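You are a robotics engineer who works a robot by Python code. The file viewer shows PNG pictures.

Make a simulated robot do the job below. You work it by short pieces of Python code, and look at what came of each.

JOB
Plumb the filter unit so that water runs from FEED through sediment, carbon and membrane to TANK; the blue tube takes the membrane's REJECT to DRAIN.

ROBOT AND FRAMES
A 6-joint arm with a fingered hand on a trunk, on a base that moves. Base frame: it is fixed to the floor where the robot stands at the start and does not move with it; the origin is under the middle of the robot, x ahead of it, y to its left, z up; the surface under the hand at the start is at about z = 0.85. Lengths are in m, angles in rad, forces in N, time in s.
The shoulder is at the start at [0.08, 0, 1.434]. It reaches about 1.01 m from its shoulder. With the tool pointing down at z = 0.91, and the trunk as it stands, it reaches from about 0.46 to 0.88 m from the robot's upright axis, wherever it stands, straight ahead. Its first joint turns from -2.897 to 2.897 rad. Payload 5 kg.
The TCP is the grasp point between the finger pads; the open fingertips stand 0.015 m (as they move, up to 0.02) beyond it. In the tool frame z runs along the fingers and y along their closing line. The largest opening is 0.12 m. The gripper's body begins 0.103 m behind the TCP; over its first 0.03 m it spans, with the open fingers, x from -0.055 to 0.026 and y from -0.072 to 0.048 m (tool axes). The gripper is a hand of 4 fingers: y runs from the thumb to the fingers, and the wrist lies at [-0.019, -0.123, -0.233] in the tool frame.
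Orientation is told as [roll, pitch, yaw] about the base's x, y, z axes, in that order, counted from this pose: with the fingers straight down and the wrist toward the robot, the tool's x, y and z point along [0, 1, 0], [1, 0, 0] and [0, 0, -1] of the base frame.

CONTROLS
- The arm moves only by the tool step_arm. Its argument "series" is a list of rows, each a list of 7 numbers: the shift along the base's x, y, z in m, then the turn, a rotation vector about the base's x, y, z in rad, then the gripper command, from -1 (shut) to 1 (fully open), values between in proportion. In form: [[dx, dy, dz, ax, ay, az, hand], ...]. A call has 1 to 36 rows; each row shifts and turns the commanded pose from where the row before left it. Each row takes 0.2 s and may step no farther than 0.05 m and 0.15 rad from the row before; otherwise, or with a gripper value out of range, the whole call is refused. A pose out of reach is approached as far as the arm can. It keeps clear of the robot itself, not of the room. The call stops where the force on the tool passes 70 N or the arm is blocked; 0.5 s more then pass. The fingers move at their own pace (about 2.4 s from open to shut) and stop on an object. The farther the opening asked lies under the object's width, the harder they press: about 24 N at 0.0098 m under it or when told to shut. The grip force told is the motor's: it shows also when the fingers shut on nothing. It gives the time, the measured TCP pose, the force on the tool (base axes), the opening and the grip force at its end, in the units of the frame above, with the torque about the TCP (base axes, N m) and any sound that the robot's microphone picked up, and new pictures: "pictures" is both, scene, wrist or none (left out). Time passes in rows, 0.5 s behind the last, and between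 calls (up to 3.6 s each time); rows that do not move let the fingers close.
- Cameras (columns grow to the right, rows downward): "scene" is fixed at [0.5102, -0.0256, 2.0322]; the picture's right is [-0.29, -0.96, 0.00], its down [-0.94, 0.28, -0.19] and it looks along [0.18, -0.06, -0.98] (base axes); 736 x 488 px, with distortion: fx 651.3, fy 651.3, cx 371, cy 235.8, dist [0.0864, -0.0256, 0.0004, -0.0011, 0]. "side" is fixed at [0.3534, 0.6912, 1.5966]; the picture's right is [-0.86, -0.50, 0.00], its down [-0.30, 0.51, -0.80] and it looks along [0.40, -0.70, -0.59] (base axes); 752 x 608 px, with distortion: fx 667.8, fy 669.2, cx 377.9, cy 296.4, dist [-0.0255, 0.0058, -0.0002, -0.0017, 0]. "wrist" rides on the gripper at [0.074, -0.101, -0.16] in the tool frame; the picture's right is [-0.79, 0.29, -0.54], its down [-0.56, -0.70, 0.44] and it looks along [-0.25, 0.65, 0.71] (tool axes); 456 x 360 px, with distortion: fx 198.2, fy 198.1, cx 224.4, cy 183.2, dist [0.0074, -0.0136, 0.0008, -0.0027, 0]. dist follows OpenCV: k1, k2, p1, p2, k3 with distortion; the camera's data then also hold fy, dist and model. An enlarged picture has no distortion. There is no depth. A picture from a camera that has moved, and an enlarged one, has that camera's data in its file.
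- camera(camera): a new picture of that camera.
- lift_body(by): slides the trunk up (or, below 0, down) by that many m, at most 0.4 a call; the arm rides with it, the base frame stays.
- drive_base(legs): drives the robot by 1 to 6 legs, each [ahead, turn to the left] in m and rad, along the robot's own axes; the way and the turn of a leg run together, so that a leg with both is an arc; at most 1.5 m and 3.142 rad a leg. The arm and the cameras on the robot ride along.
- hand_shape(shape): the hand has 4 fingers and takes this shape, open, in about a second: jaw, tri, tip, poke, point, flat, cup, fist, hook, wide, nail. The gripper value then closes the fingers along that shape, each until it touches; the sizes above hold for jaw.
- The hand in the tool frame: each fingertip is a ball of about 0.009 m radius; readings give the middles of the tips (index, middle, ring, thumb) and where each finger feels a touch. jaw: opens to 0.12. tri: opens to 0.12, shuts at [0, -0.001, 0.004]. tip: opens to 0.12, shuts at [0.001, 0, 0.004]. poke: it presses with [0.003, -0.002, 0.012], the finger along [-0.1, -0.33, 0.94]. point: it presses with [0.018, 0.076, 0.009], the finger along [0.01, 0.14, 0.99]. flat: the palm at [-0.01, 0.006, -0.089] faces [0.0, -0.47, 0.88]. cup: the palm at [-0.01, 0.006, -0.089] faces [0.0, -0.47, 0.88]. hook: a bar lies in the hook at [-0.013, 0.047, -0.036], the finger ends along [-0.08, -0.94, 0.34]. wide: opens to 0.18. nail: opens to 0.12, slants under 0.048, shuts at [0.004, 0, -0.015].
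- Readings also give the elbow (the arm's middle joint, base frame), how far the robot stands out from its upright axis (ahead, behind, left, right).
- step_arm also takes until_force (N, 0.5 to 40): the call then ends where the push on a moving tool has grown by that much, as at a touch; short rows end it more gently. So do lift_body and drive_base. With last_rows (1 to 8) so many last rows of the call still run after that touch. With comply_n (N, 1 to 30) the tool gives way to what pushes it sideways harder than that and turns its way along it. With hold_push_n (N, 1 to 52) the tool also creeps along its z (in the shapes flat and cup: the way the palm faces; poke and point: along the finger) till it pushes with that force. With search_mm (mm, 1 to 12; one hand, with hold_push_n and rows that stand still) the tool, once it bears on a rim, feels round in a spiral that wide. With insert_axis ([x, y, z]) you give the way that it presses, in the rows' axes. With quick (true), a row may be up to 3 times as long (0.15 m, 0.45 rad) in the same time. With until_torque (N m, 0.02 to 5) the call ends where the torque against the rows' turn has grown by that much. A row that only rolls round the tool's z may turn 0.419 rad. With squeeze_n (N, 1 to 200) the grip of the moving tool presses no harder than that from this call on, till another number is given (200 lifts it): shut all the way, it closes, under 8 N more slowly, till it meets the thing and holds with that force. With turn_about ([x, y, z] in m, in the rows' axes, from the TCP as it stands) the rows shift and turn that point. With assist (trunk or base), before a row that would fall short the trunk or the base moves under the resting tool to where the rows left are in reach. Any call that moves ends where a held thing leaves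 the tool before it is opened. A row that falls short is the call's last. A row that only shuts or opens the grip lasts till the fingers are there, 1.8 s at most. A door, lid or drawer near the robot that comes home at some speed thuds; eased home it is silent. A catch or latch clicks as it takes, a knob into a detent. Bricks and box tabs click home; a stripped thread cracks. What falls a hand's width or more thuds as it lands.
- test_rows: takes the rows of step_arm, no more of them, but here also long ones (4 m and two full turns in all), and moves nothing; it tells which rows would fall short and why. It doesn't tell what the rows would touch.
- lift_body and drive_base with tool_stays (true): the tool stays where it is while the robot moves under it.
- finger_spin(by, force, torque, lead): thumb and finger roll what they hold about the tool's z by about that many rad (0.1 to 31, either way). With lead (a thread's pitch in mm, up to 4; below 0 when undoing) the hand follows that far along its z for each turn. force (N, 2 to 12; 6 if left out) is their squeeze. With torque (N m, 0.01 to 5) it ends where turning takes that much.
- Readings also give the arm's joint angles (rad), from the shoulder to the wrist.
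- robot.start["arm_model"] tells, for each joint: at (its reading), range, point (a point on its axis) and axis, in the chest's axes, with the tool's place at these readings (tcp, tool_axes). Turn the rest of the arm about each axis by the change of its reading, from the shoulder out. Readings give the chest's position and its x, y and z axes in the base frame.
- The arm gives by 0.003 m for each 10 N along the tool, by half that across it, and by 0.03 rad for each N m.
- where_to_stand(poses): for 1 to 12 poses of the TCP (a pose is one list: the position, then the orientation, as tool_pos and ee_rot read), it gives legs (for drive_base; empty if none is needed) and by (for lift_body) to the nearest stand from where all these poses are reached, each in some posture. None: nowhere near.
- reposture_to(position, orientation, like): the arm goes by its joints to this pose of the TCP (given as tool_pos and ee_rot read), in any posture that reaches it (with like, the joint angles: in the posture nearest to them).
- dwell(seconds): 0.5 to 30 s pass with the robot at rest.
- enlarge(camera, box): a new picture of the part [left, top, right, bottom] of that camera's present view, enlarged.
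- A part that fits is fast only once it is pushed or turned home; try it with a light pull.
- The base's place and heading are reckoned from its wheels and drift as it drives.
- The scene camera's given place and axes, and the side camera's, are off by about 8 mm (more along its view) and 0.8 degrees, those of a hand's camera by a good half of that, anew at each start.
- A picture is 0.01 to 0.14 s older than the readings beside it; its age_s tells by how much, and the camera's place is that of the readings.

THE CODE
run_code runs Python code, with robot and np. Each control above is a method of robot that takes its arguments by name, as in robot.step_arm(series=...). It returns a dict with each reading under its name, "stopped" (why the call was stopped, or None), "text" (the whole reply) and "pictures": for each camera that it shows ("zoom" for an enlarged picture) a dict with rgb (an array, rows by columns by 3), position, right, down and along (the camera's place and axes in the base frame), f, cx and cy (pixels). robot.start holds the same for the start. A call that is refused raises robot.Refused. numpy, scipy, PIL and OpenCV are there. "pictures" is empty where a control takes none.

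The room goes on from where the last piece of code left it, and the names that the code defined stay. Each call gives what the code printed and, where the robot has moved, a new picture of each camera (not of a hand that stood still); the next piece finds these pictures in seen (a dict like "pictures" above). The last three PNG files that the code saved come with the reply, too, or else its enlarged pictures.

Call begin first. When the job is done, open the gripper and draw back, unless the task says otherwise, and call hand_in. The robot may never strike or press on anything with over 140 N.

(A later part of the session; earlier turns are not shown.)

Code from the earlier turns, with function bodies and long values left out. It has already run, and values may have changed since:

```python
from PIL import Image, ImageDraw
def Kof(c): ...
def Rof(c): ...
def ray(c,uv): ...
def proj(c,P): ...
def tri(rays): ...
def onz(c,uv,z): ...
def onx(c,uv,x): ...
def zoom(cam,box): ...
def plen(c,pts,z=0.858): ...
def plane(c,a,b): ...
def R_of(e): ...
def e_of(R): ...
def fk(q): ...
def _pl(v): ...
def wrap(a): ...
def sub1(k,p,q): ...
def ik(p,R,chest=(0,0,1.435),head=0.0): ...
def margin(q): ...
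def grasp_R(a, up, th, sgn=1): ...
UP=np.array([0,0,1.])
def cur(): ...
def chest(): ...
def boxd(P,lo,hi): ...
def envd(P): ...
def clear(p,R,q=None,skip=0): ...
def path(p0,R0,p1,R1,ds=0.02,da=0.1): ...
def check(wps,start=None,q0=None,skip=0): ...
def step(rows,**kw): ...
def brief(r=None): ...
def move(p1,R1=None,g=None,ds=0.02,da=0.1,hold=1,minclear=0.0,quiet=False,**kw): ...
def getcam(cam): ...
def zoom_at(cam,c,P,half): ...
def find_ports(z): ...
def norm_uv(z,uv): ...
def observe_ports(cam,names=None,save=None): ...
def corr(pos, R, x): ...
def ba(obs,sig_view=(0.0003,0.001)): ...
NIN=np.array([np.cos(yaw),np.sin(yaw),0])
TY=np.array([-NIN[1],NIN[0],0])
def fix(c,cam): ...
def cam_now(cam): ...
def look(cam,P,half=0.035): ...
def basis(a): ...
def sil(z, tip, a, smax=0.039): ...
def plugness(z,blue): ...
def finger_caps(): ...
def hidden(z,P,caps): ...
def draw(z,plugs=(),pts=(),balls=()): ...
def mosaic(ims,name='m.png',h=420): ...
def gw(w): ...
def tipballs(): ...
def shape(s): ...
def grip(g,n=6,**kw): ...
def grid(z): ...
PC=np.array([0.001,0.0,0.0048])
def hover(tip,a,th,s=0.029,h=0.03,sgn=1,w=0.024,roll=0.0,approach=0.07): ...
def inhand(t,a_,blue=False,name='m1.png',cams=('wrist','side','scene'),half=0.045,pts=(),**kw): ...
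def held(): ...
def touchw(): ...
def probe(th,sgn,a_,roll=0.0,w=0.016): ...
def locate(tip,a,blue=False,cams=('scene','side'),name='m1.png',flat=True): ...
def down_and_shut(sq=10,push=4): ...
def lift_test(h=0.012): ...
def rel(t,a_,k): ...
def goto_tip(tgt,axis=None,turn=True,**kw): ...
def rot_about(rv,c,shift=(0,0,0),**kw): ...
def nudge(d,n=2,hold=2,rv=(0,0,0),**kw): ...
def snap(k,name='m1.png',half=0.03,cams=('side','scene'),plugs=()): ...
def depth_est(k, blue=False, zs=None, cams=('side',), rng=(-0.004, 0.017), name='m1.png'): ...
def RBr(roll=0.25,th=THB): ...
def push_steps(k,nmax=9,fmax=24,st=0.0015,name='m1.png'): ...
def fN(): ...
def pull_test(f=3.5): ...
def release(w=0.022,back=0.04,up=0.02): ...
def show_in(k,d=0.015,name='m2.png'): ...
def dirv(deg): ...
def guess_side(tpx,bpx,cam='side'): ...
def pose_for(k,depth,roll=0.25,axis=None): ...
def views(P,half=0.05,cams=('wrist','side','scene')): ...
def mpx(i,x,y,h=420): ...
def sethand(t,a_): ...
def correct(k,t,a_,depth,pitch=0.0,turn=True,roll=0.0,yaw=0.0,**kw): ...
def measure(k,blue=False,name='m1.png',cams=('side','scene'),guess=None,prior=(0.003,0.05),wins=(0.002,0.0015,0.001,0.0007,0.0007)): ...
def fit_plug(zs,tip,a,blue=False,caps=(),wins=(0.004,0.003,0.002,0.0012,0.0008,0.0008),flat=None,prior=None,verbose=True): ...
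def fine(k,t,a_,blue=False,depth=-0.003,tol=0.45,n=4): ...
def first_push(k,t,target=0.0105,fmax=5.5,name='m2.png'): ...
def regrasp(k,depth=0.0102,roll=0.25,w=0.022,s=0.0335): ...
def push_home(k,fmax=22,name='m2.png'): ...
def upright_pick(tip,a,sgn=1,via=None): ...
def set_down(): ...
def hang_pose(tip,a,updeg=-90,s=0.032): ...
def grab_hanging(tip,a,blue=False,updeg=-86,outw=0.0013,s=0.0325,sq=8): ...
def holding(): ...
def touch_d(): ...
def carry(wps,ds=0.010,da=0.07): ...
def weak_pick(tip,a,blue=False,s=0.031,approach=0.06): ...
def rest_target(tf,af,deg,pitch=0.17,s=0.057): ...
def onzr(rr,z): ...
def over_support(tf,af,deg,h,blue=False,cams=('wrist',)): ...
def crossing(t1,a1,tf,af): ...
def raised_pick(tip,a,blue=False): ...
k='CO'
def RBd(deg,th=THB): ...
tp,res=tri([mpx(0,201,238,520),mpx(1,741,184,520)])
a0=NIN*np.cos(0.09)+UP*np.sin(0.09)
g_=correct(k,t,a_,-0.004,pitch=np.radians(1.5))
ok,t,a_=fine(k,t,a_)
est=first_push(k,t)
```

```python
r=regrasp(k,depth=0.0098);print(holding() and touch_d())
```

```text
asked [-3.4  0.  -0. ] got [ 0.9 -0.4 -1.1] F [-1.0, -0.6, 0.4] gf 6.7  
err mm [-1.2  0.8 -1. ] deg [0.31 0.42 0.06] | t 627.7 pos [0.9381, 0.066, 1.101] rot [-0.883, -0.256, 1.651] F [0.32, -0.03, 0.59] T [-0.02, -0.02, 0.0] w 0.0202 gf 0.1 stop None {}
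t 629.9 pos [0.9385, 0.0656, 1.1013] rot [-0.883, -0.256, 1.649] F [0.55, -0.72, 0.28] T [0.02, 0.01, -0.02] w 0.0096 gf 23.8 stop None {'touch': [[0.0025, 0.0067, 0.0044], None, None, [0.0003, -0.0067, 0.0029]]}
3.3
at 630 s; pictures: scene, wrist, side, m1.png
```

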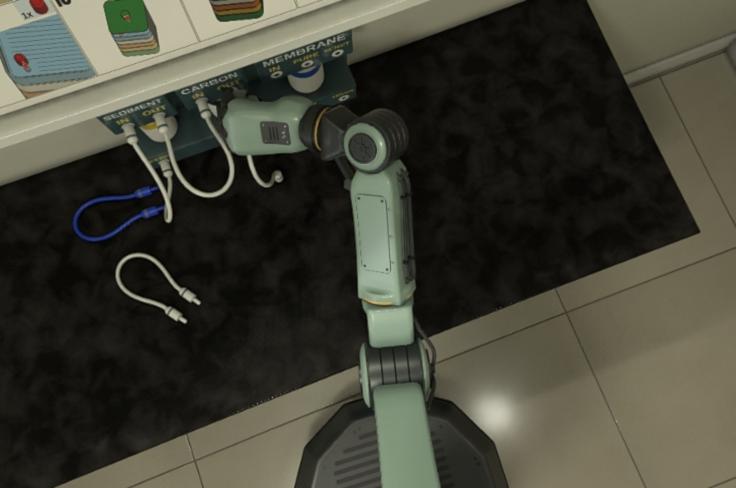

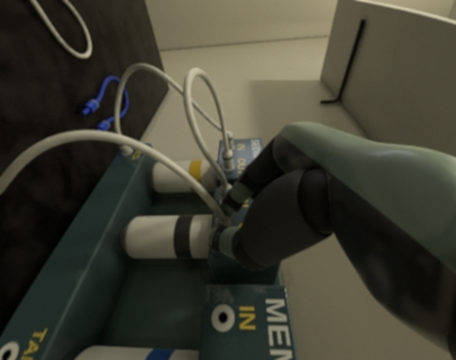

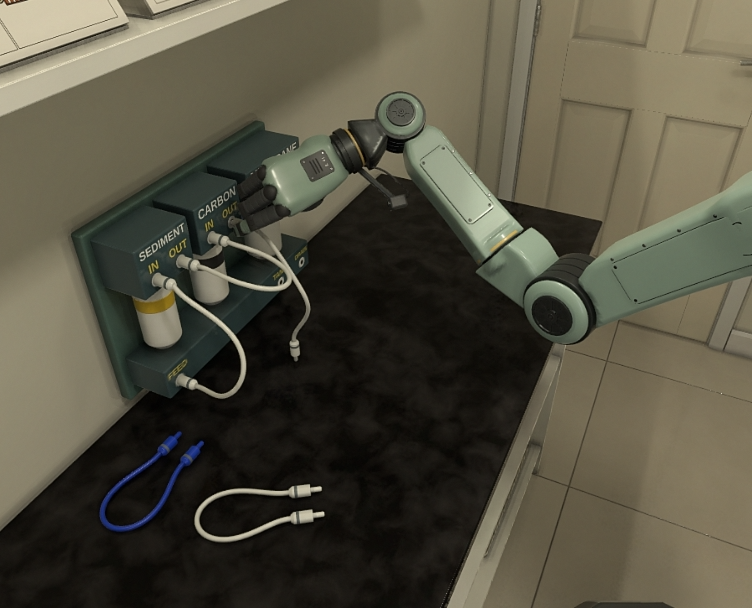

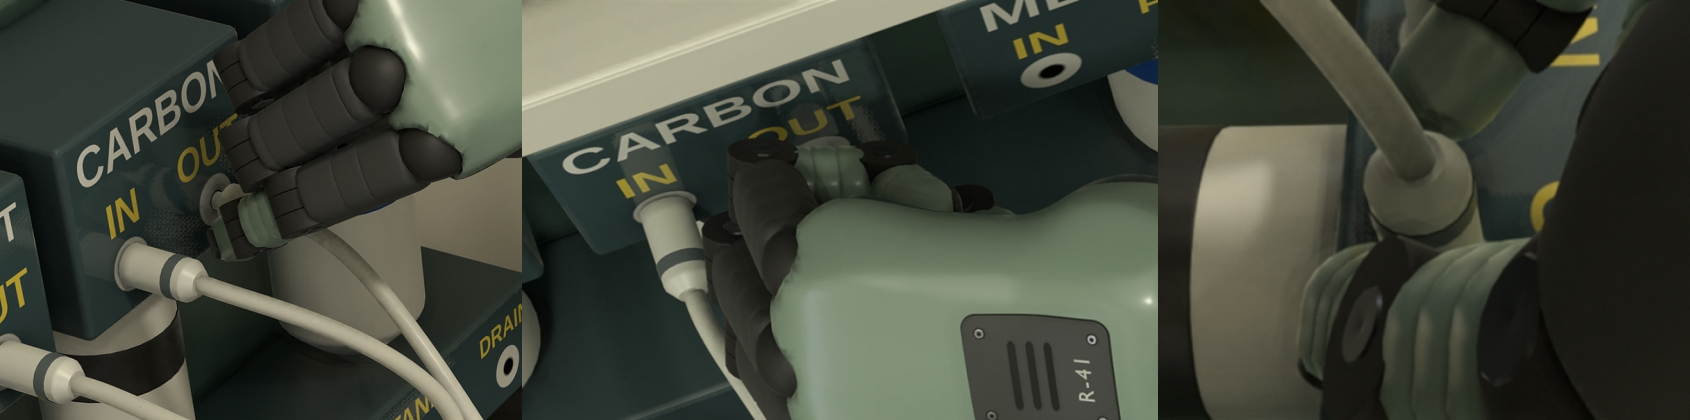

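```python
h=push_home(k);print(h)
```

```text
asked [4. 0. 0.] got [ 1.7 -0.9  0. ] F [-5.92, -1.1, 0.15] gf 24.2  
    [[0.0022, 0.0062, 0.0042], None, None, [0.0009, -0.0062, 0.0033]] 0.0096 
asked [4. 0. 0.] got [ 0.6  1.5 -1.4] F [-11.1, -1.6, -0.01] gf 23.8  
    [[0.0012, 0.0071, 0.0046], None, None, [0.0023, -0.0069, 0.0036]] 0.0097 
asked [ 1.5 -0.   0. ] got [0.4 0.2 0.2] F [-11.88, -1.61, -0.06] gf 24.0  
    [[0.0028, 0.0064, 0.0037], None, None, [0.0022, -0.0083, 0.0039]] 0.01 
asked [ 1.5 -0.   0. ] got [ 3.6 -0.6  1. ] F [-9.83, -1.46, 0.0] gf 24.3  
    [[0.0034, 0.0067, 0.0035], None, None, [0.0017, -0.0072, 0.0026]] 0.01 snap
snap
at 634 s; pictures: scene, wrist, side, m2.png
```

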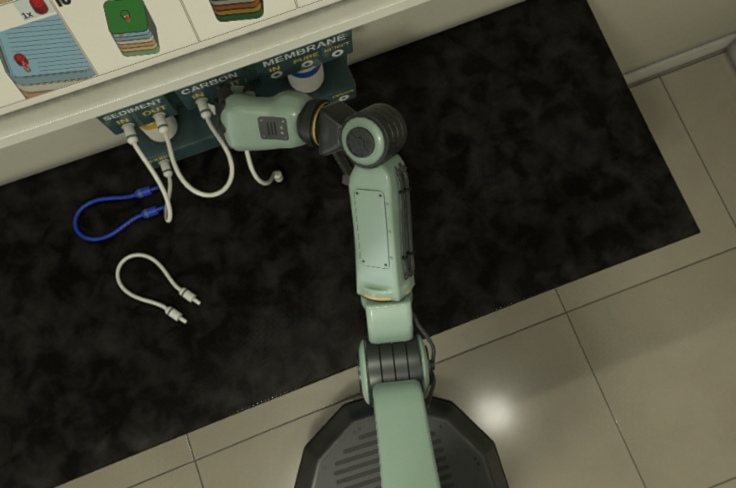

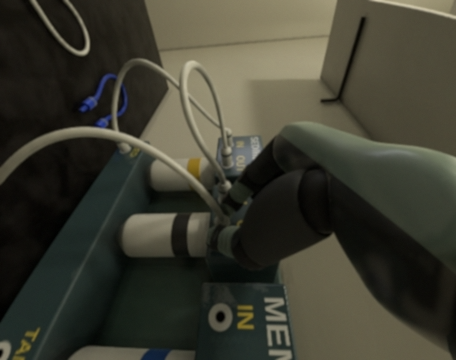

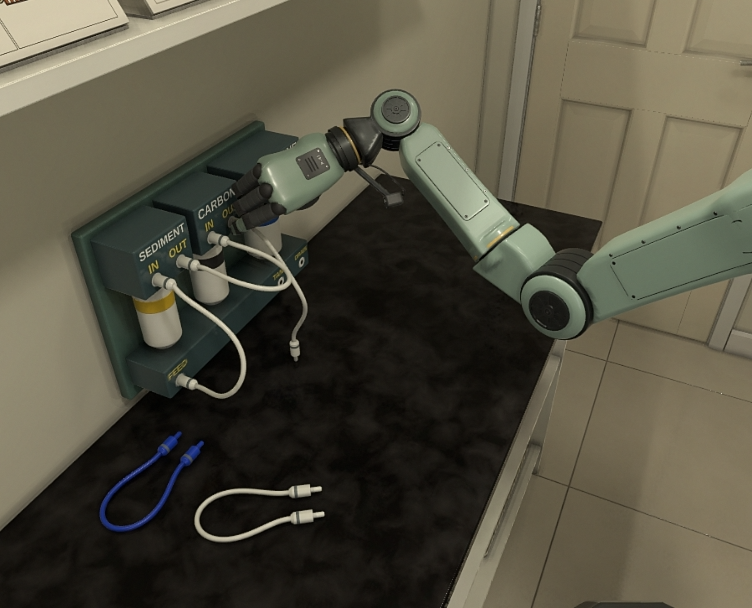

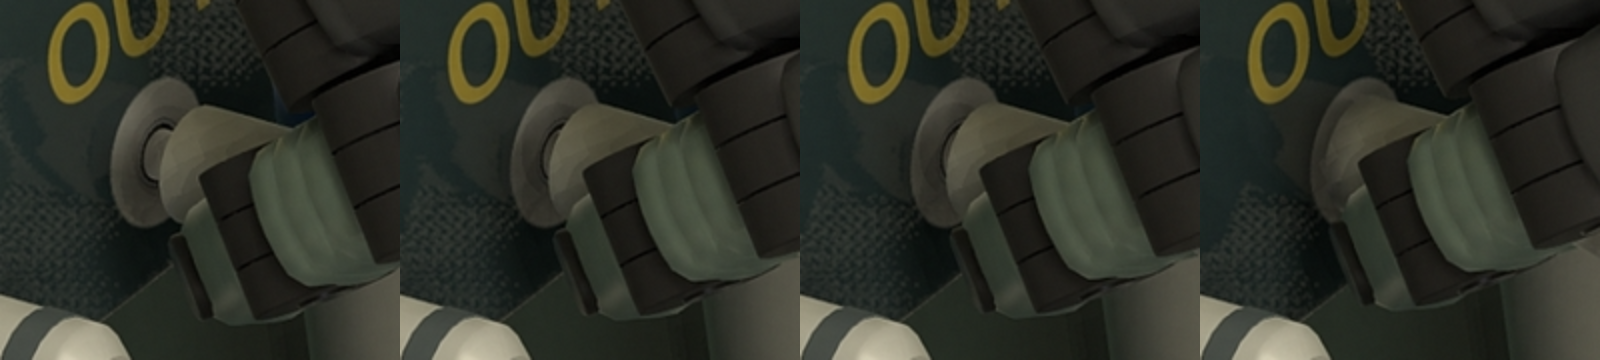

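```python
pull_test(); release(w=0.021,back=0.03,up=0.03)
p,R=cur();move(p+np.array([-0.06,-0.14,0]),quiet=True);show_in(k)
c1=cam_now('side');c2=cam_now('scene')
```

```text
asked [-4. -0. -0.] got [-0.2 -1.1 -1.1] F [-0.96, -0.88, -0.17] gf 24.6  
asked [-2.8  0.  -0. ] got [-0.9 -0.3  0.6] F [4.17, 0.36, 0.52] gf 23.7  
pull 4.2 None
asked [ 2.3 -0.   0. ] got [0.5 0.3 0.4] F [0.22, -0.79, 0.19] gf 24.1  
t 641.0 pos [0.9231, 0.0594, 1.1498] rot [-0.882, -0.256, 1.651] F [0.16, 0.32, -0.04] T [-0.01, -0.02, 0.0] w 0.0213 gf 0.1 stop None {}
at 643 s; pictures: scene, wrist, side, m2.png
```

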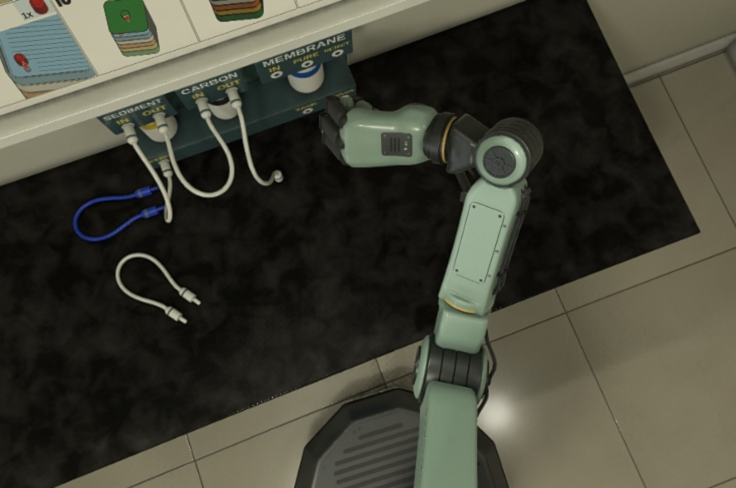

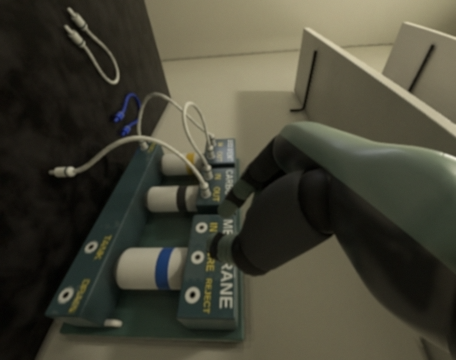

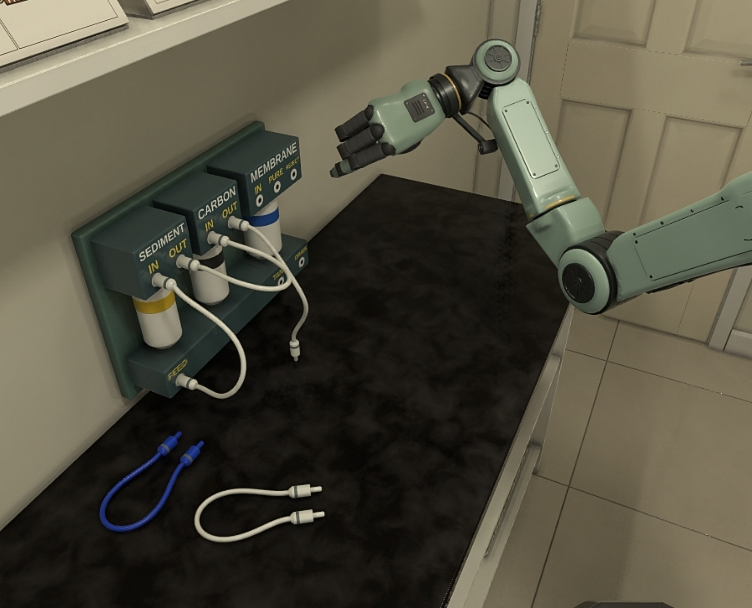

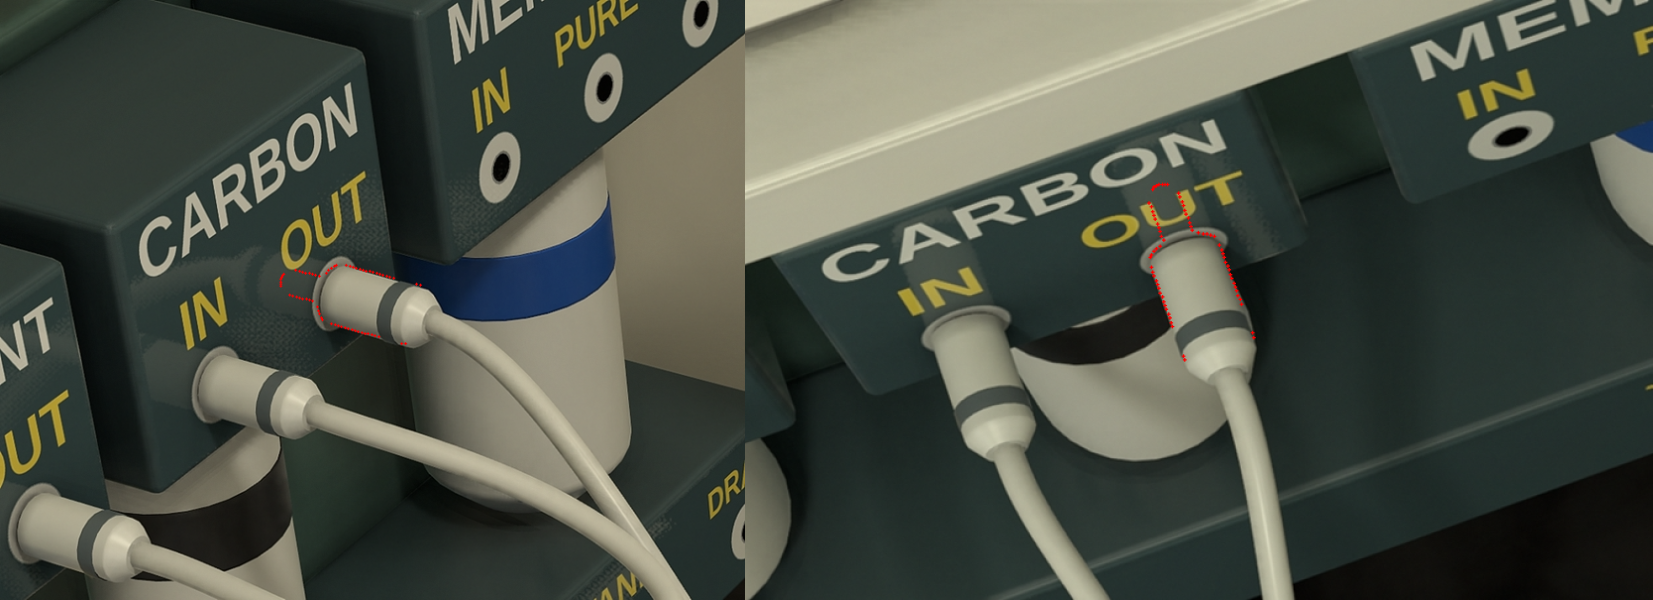

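```python
P,e=tri([ray(c1,(295,349)),ray(c2,(277,176))]);print(P,e)
a=-UP.astype(float);tip=P+a*0.027
zs=views(P,0.04,('side','scene','wrist'));tip,a=fit_plug(zs,tip,a,prior=(0.005,0.3),wins=(0.004,0.003,0.002,0.0015,0.001,0.0007));print(tip,a)
mosaic([draw(z,[(tip,a)]) for z in zs],'m1.png')
r=robot.enlarge(camera='wrist',box=[40,260,160,355]);Image.fromarray(r['pictures']['zoom']['rgb']).save('m2.png')
```

```text
[0.8867 0.0491 0.8742] [np.float64(0.0011235523136493015), np.float64(0.0011235523136488815)]
fit n [65, 35, 63] med mm 0.11 inl 0.97
[0.8864 0.0484 0.8489] [-0.0076  0.0144 -0.9999]
at 643 s; pictures: m1.png, m2.png
```

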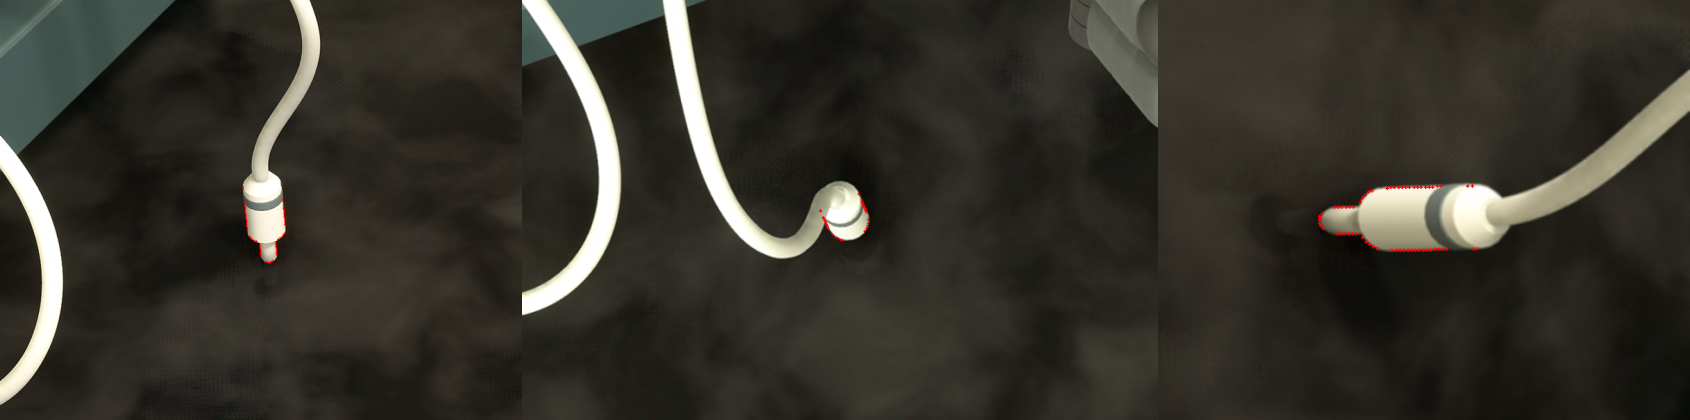

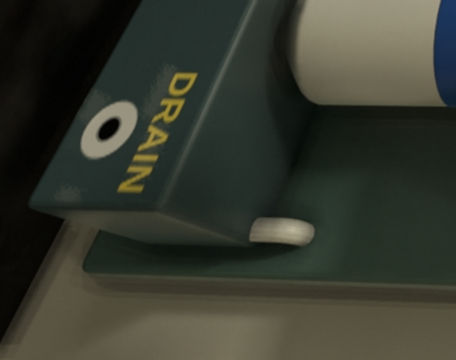

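```python
out=dirv(-86);pg,Rg=hang_pose(tip,a,-86,0.0325)
print(check([(pg+out*0.12+UP*0.06,Rg),(pg+out*0.04+UP*0.008,Rg),(pg,Rg)]))
p,R=cur();print(p)
```

```text
{'ok': True, 'margin': 0.33, 'clear': (0.0229, 'h0/counter'), 'q': array([ 0.22,  0.5 ,  0.  ,  1.28,  0.72, -1.27, -0.09])}
[ 0.862  -0.0814  1.1485]
at 643 s; pictures: none, as the robot has not moved
```

```python
move(pg+out*0.12+UP*0.06,Rg,g=gw(0.026),quiet=True)
pg,Rg,upv=grab_hanging(tip,a);brief()
```

```text
fit n [65, 40] med mm 0.03 inl 0.93
fit n [34] med mm 0.01 inl 0.97
outward offset mm: fixed cams 1.6 wrist 1.6 in tool [0.0017 0.0033 0.0066]
t 651.9 pos [0.8839, 0.0424, 0.885] rot [0.647, 0.007, 0.067] F [-0.33, 0.03, 0.16] T [0.0, -0.01, 0.04] w 0.0248 gf 0.1 stop None {}
at 652 s; pictures: scene, wrist, side, m2.png
```

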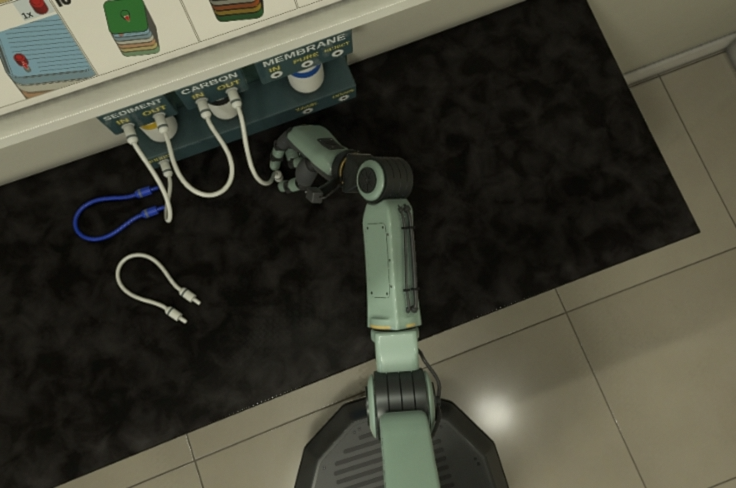

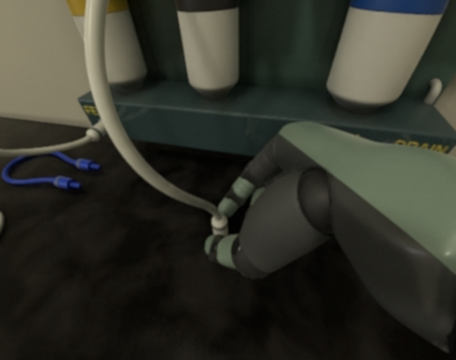

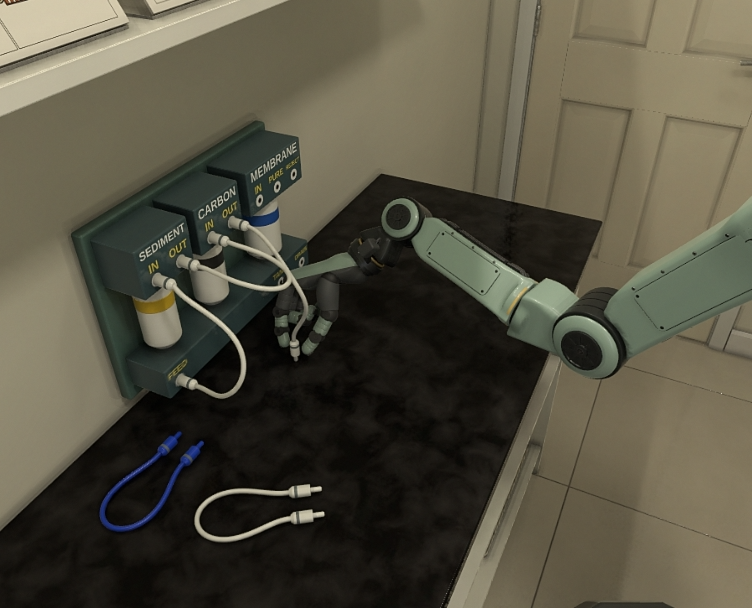

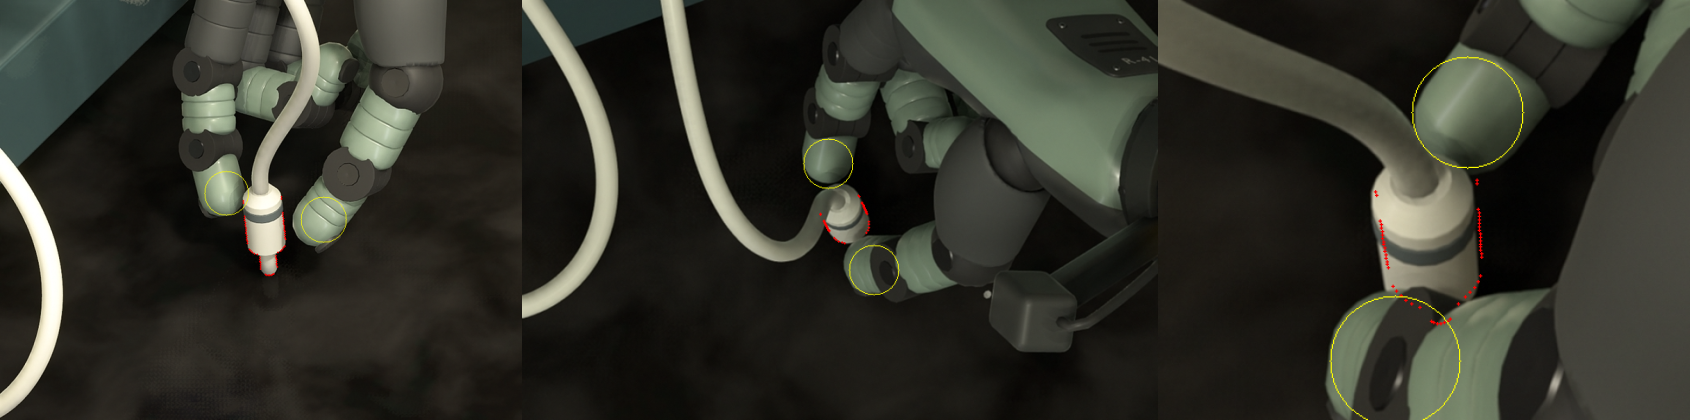

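```python
p,R=cur();nudge(-upv*0.0005+R[:,1]*0.002)
grip(-1,n=8,squeeze_n=8);brief();print(holding(),holding() and touch_d())
nudge(UP*0.012,n=4,hold=3);brief();print(holding(),holding() and touch_d())
t,a_=inhand(tip+UP*0.012,a,cams=('side','scene'),prior=(0.003,0.15))
```

```text
asked [ 2.   0.5 -0. ] got [3.4 0.2 0. ] F [0.66, 0.01, 0.01] gf 0.0  
t 655.4 pos [0.8874, 0.043, 0.885] rot [0.644, 0.005, 0.069] F [0.01, 0.17, -0.06] T [-0.03, -0.02, 0.02] w 0.0129 gf 8.2 stop None {'touch': [[0.0022, 0.0062, 0.0055], None, None, [0.0018, -0.0089, 0.0034]]}
True 4.2
asked [ 0.  0. 12.] got [-0.5 -0.4 13. ] F [-0.04, -0.09, 0.3] gf 8.5  
t 656.9 pos [0.8869, 0.0426, 0.898] rot [0.644, 0.005, 0.069] F [-0.04, -0.09, 0.3] T [0.01, -0.02, -0.01] w 0.0129 gf 8.5 stop None {'touch': [[0.0018, 0.0066, 0.0057], None, None, [0.0018, -0.0082, 0.0034]]}
True 4.1
fit n [47, 23] med mm 0.04 inl 0.94
tip [0.887  0.0464 0.8606] axis [ 0.0151 -0.0733 -0.9972] | tool: s mm 34.1 off mm [2.  0.  1.7] tilt 131.2 side 0.9
at 657 s; pictures: scene, wrist, side, m1.png
```

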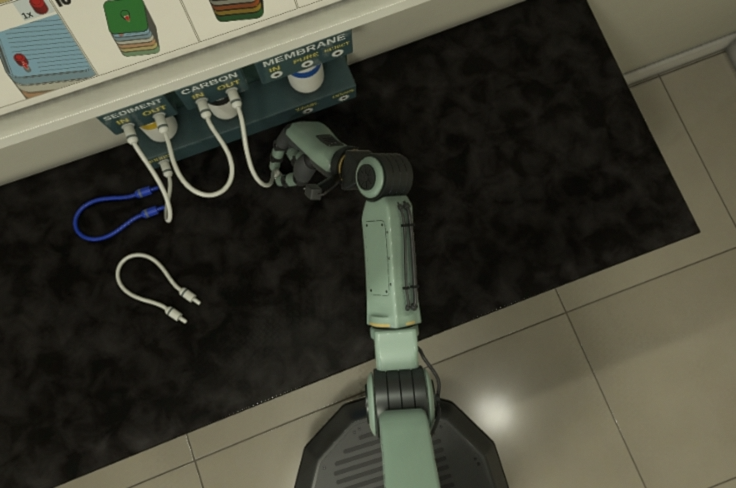

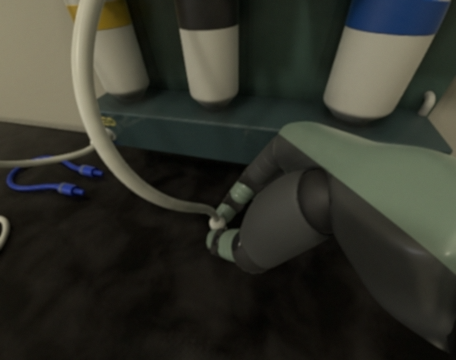

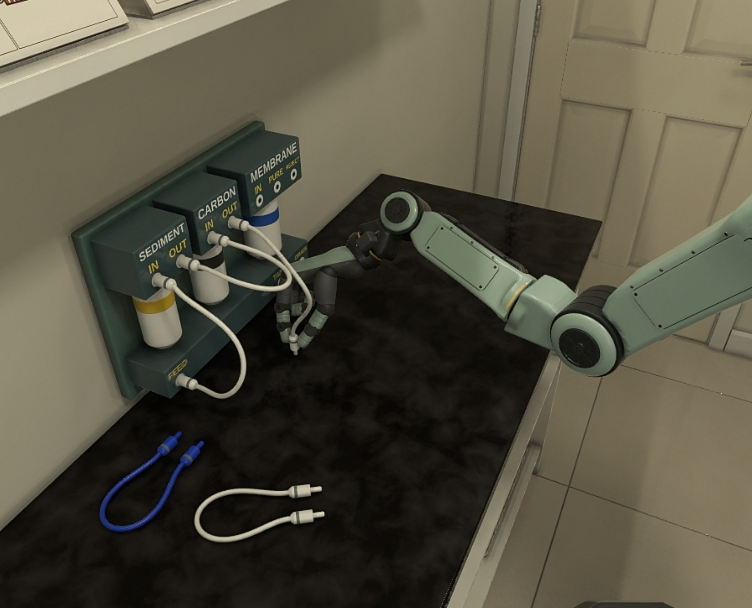

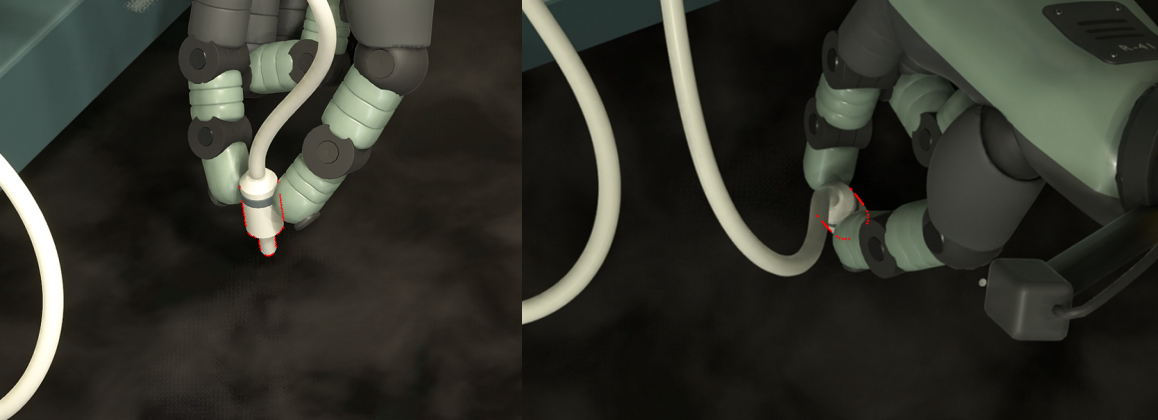

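```python
k='MI';P2,R2=pose_for(k,-0.02,roll=0.27);p,R=cur()
wps=[(p+UP*0.04+out*0.03-NIN*0.02,R),(P2-NIN*0.035-UP*0.03-TY*0.01,R2),(P2,R2)]
print(check(wps))
ok=carry(wps);print(ok,holding() and touch_d())
if ok: t,a_=measure(k,prior=(0.004,0.1),wins=(0.003,0.002,0.0015,0.001,0.0007))
```

```text
{'ok': True, 'margin': 0.43, 'clear': (0.0306, 'h4/unit'), 'q': array([ 0.33,  0.65,  0.  ,  1.55,  1.11, -1.55, -1.77])}
{'ok': True, 'margin': 0.43, 'clear': (0.0306, 'h4/unit'), 'q': array([ 0.33,  0.65,  0.  ,  1.55,  1.11, -1.55, -1.77])}
t 666.0 pos [0.9143, -0.0128, 1.1043] rot [-0.848, -0.27, 1.634] F [-0.19, 0.3, 0.25] T [0.0, 0.01, 0.0] w 0.0126 gf 7.8 stop None {'touch': [[0.0019, 0.006, 0.0051], None, None, [0.0025, -0.0091, 0.0041]]}
True 4.5
fit n [8, 5] med mm 0.13 inl 0.77
{'depth': -18.8, 'left': -0.5, 'up': -0.8, 'yaw': 5.4, 'pitch': 0.1} gf 7.8 w 0.0126
at 666 s; pictures: scene, wrist, side, m1.png
```

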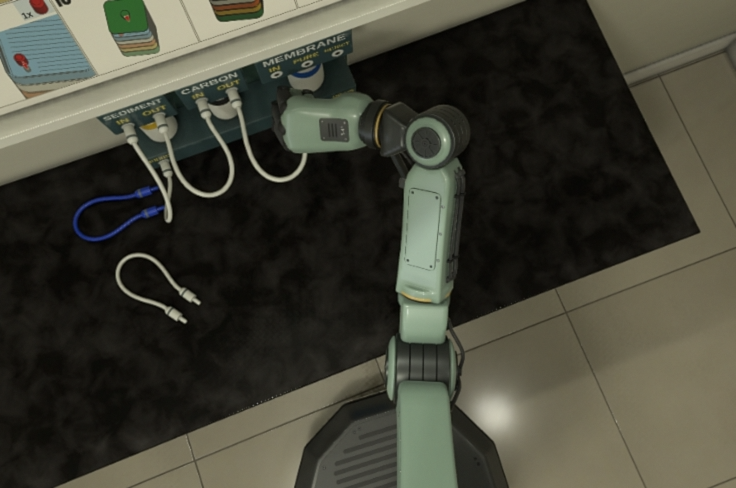

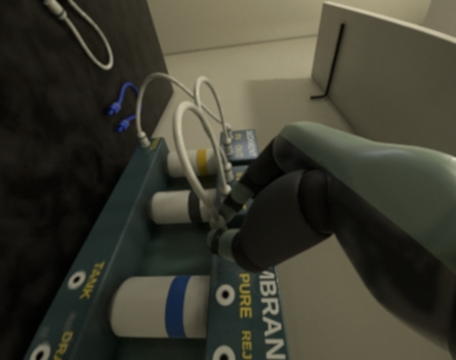

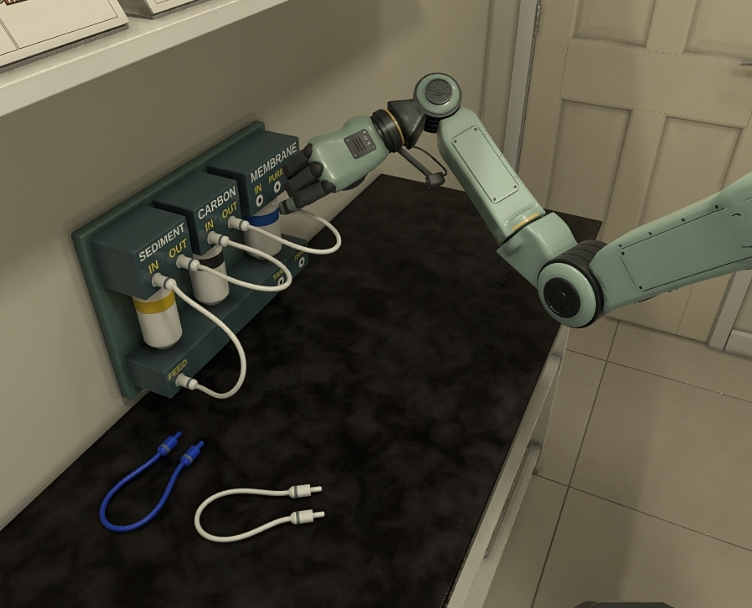

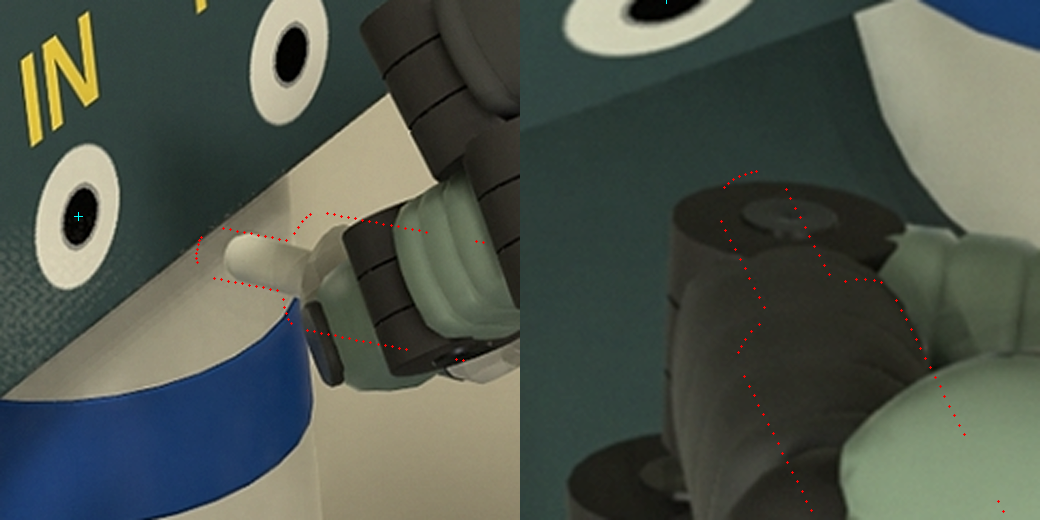

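```python
p,R=cur(); zs=views(p+R@PC,0.035,('side','scene','wrist')); mosaic([draw(z,balls=tipballs()) for z in zs],'m1.png',520); print([z['rgb'].shape for z in zs])
```

```text
[(605, 752, 3), (486, 736, 3), (360, 456, 3)]
at 666 s; pictures: none, as the robot has not moved
```

```python
mosaic([draw(z,balls=tipballs()) for z in zs],'m1.png',490)
```

```text
at 666 s; pictures: m1.png
```

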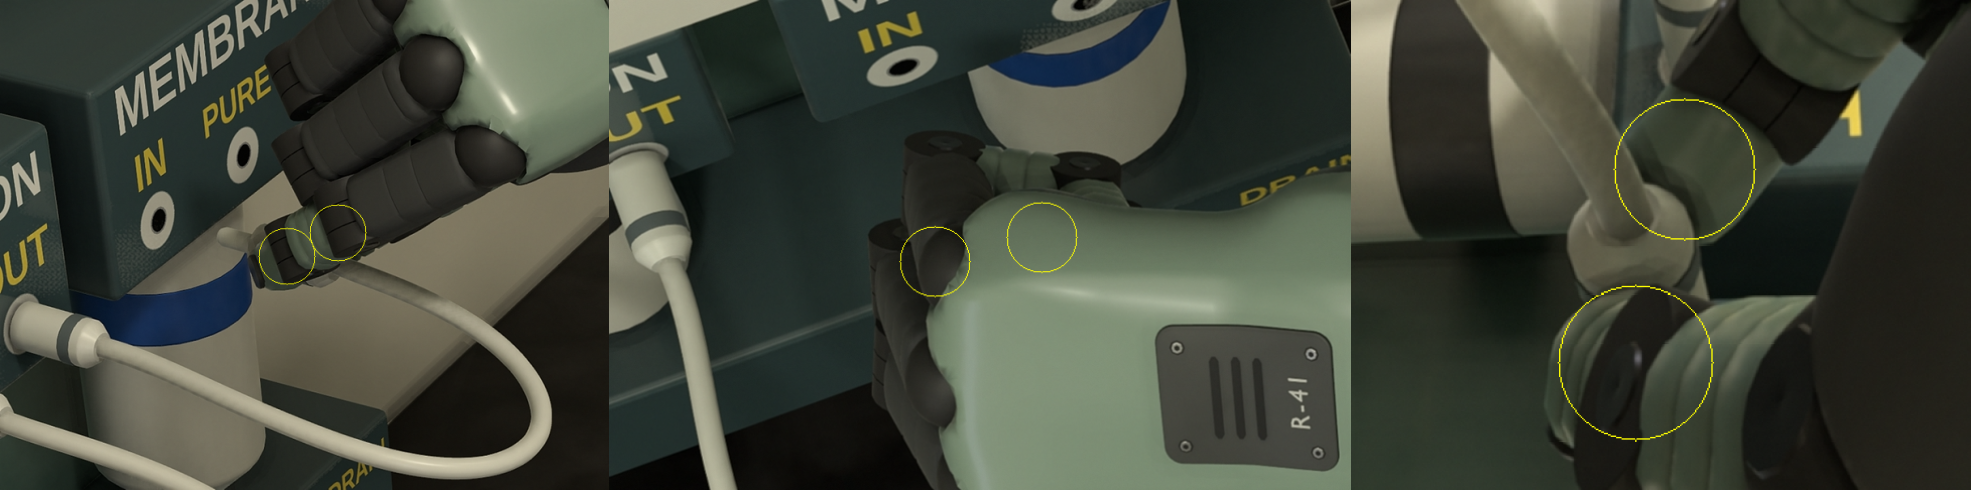

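```python
p,R=cur();G=p+R@(PC+np.array([0.002,0,0.0017]))
o,v=mpx(0,222,235,490)
for th in (60,54,49,44,39,34,29):
    al=np.array([-np.cos(np.radians(th)),0.0,np.sin(np.radians(th))]);aw=R@al;tt=G+aw*0.034
    print(th,(proj(zs[0],tt)*490/605).round(1),rel(tt,aw,k))
print(p,R)
```

```text
60 [216.8 251.9] {'depth': np.float64(-21.5), 'left': np.float64(-0.0), 'up': np.float64(-6.4), 'yaw': np.float64(2.1), 'pitch': np.float64(-11.0)}
54 [216.1 240.8] {'depth': np.float64(-21.0), 'left': np.float64(-1.0), 'up': np.float64(-3.0), 'yaw': np.float64(0.4), 'pitch': np.float64(-5.2)}
49 [216.2 231.7] {'depth': np.float64(-20.9), 'left': np.float64(-1.7), 'up': np.float64(-0.1), 'yaw': np.float64(-0.9), 'pitch': np.float64(-0.4)}
44 [217.1 222.7] {'depth': np.float64(-21.0), 'left': np.float64(-2.5), 'up': np.float64(2.7), 'yaw': np.float64(-2.2), 'pitch': np.float64(4.4)}
39 [218.6 213.9] {'depth': np.float64(-21.4), 'left': np.float64(-3.3), 'up': np.float64(5.6), 'yaw': np.float64(-3.6), 'pitch': np.float64(9.2)}
34 [220.8 205.4] {'depth': np.float64(-22.0), 'left': np.float64(-4.1), 'up': np.float64(8.4), 'yaw': np.float64(-5.0), 'pitch': np.float64(14.0)}
29 [223.6 197.2] {'depth': np.float64(-22.9), 'left': np.float64(-4.8), 'up': np.float64(11.1), 'yaw': np.float64(-6.4), 'pitch': np.float64(18.8)}
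[ 0.9143 -0.0128  1.1043] [[-0.6728 -0.0609  0.7373]
 [ 0.1579  0.9618  0.2235]
 [-0.7228  0.2667 -0.6375]]
at 666 s; pictures: none, as the robot has not moved
```

```python
th=50;al=np.array([-np.cos(np.radians(th)),0.0,np.sin(np.radians(th))]);aw=R@al;tt=G+aw*0.033;sethand(tt,aw)
g_=correct(k,tt,aw,-0.008,pitch=0.07)
t,a_=measure(k,guess=g_,prior=(0.003,0.08),wins=(0.003,0.002,0.0015,0.001,0.0007))
```

```text
asked [13.4  1.2 -2.7] got [13.   2.6 -2.9] F [-0.06, 0.51, -0.44] gf 7.6  
fit n [25, 15] med mm 0.04 inl 0.97
{'depth': -8.3, 'left': -1.9, 'up': -2.0, 'yaw': -5.4, 'pitch': 1.2} gf 7.6 w 0.0126
at 667 s; pictures: scene, wrist, side, m1.png
```

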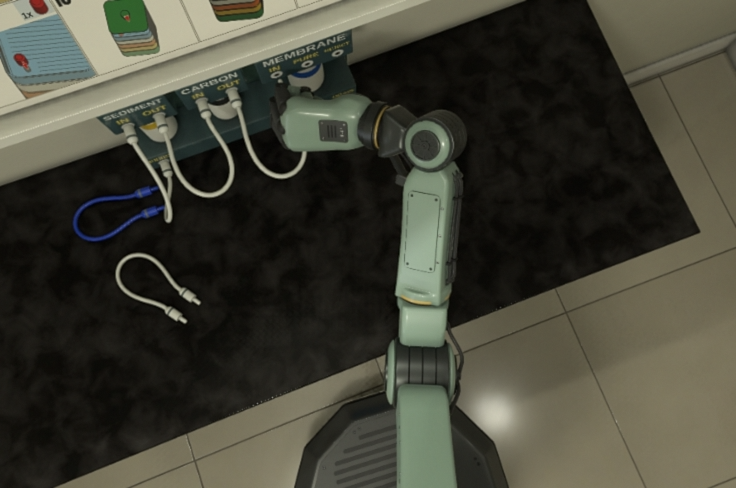

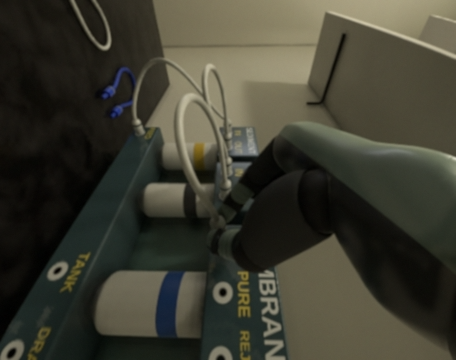

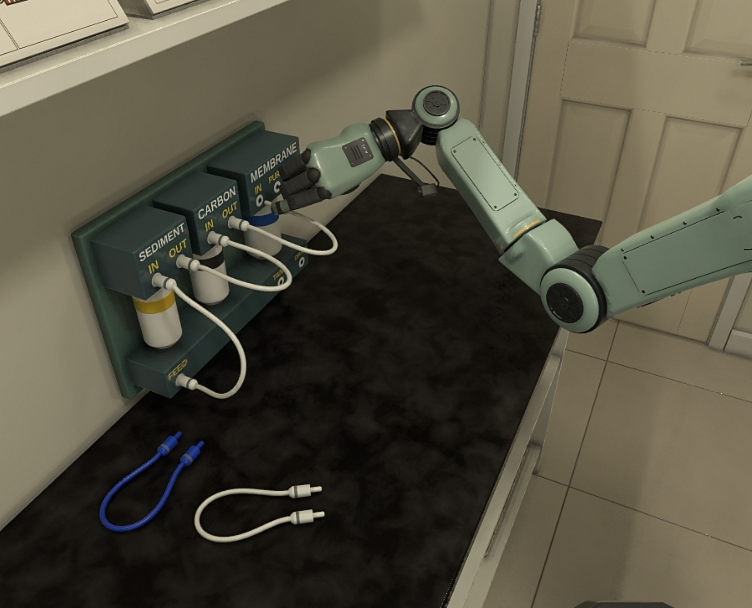

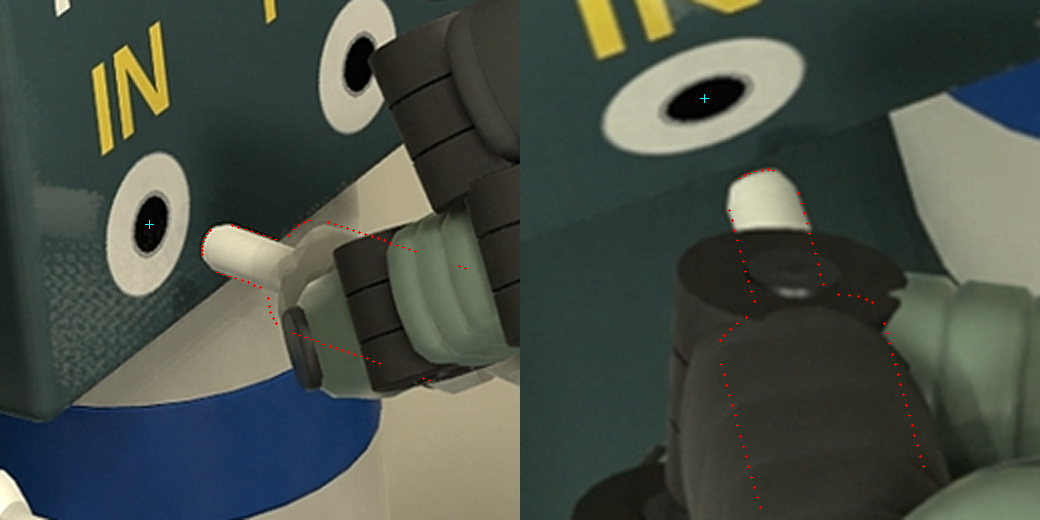

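```python
g_=correct(k,t,a_,-0.003,turn=False)
t,a_=measure(k,guess=g_,prior=(0.002,0.08),wins=(0.002,0.0015,0.001,0.0007,0.0007))
```

```text
asked [5.3 1.9 2. ] got [5.9 1.3 1.7] F [0.05, -0.1, 0.28] gf 8.4  
fit n [34, 13] med mm 0.07 inl 1.0
{'depth': -3.1, 'left': 0.0, 'up': 0.7, 'yaw': -1.4, 'pitch': 6.2} gf 8.4 w 0.0126
at 668 s; pictures: scene, wrist, side, m1.png
```

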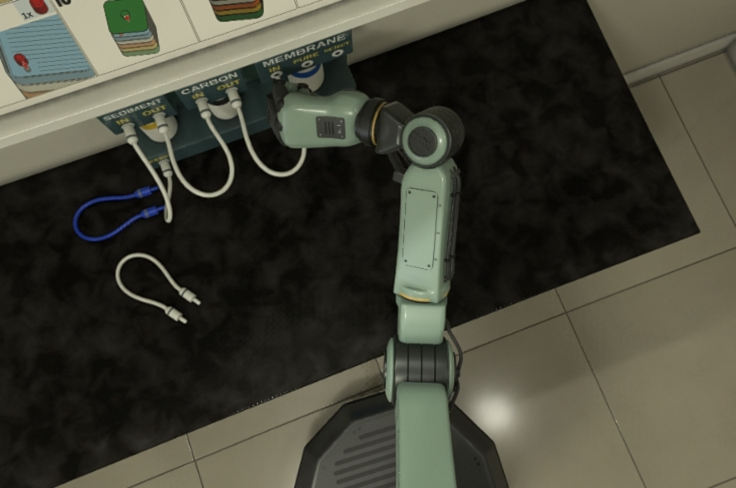

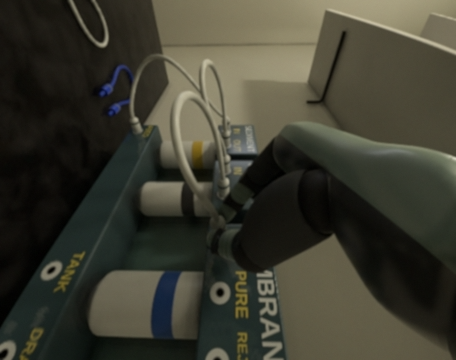

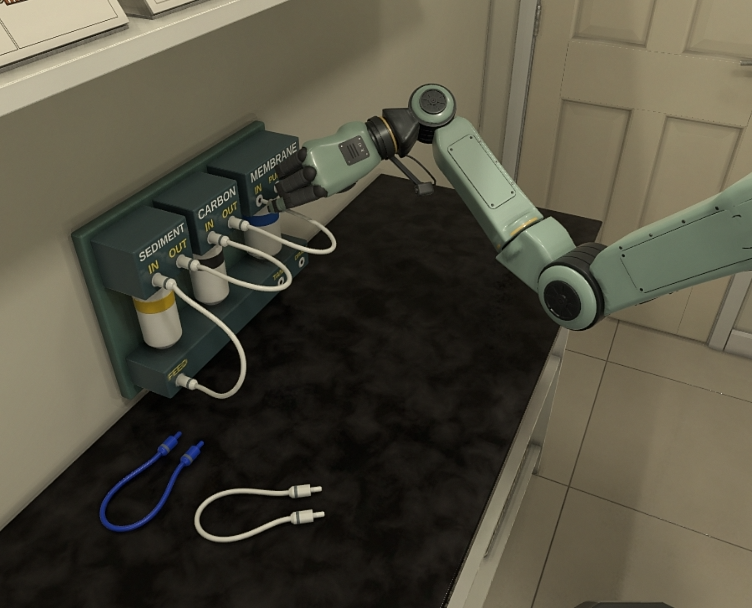

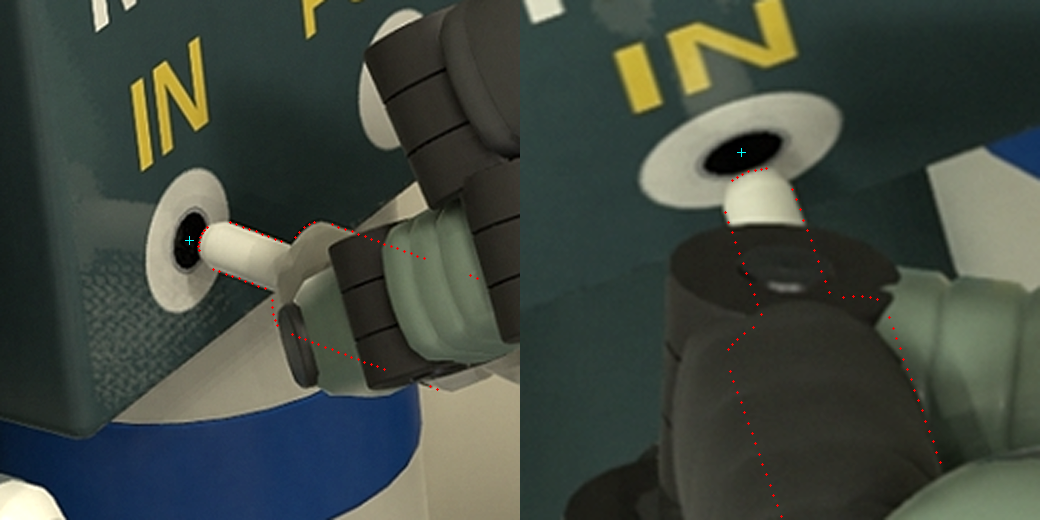

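```python
g_=correct(k,t,a_,-0.003,pitch=0.04,yaw=-0.01)
t,a_=measure(k,guess=g_,prior=(0.0015,0.03),wins=(0.002,0.0015,0.001,0.0007,0.0007))
ok,t,a_=fine(k,t,a_);print(ok)
```

```text
asked [ 0.5 -0.5  1.7] got [-0.2 -2.4  2. ] F [-0.08, -0.3, -0.06] gf 8.4  
fit n [33, 8] med mm 0.06 inl 0.98
{'depth': -2.2, 'left': -0.8, 'up': 0.4, 'yaw': 0.2, 'pitch': 2.8} gf 8.4 w 0.0126
asked [-0.8  0.8 -0.4] got [-0.4  2.1  0.7] F [0.17, 0.1, -0.35] gf 8.1  
fit n [31, 8] med mm 0.06 inl 0.97
{'depth': -3.0, 'left': -0.7, 'up': -0.2, 'yaw': 0.1, 'pitch': 3.0} gf 8.1 w 0.0126
asked [-0.   0.7  0.2] got [ 1.1  0.7 -1.7] F [-0.26, 0.34, 0.0] gf 8.2  
fit n [31, 10] med mm 0.05 inl 1.0
{'depth': -2.4, 'left': 0.2, 'up': -0.6, 'yaw': 0.1, 'pitch': 3.1} gf 8.2 w 0.0126
asked [-0.6 -0.2  0.6] got [-0.8 -0.   1.8] F [0.08, -0.25, 0.17] gf 7.5  
fit n [30, 7] med mm 0.07 inl 0.97
{'depth': -2.7, 'left': -0.2, 'up': -0.3, 'yaw': 0.1, 'pitch': 3.2} gf 7.5 w 0.0126
True
at 672 s; pictures: scene, wrist, side, m1.png
```

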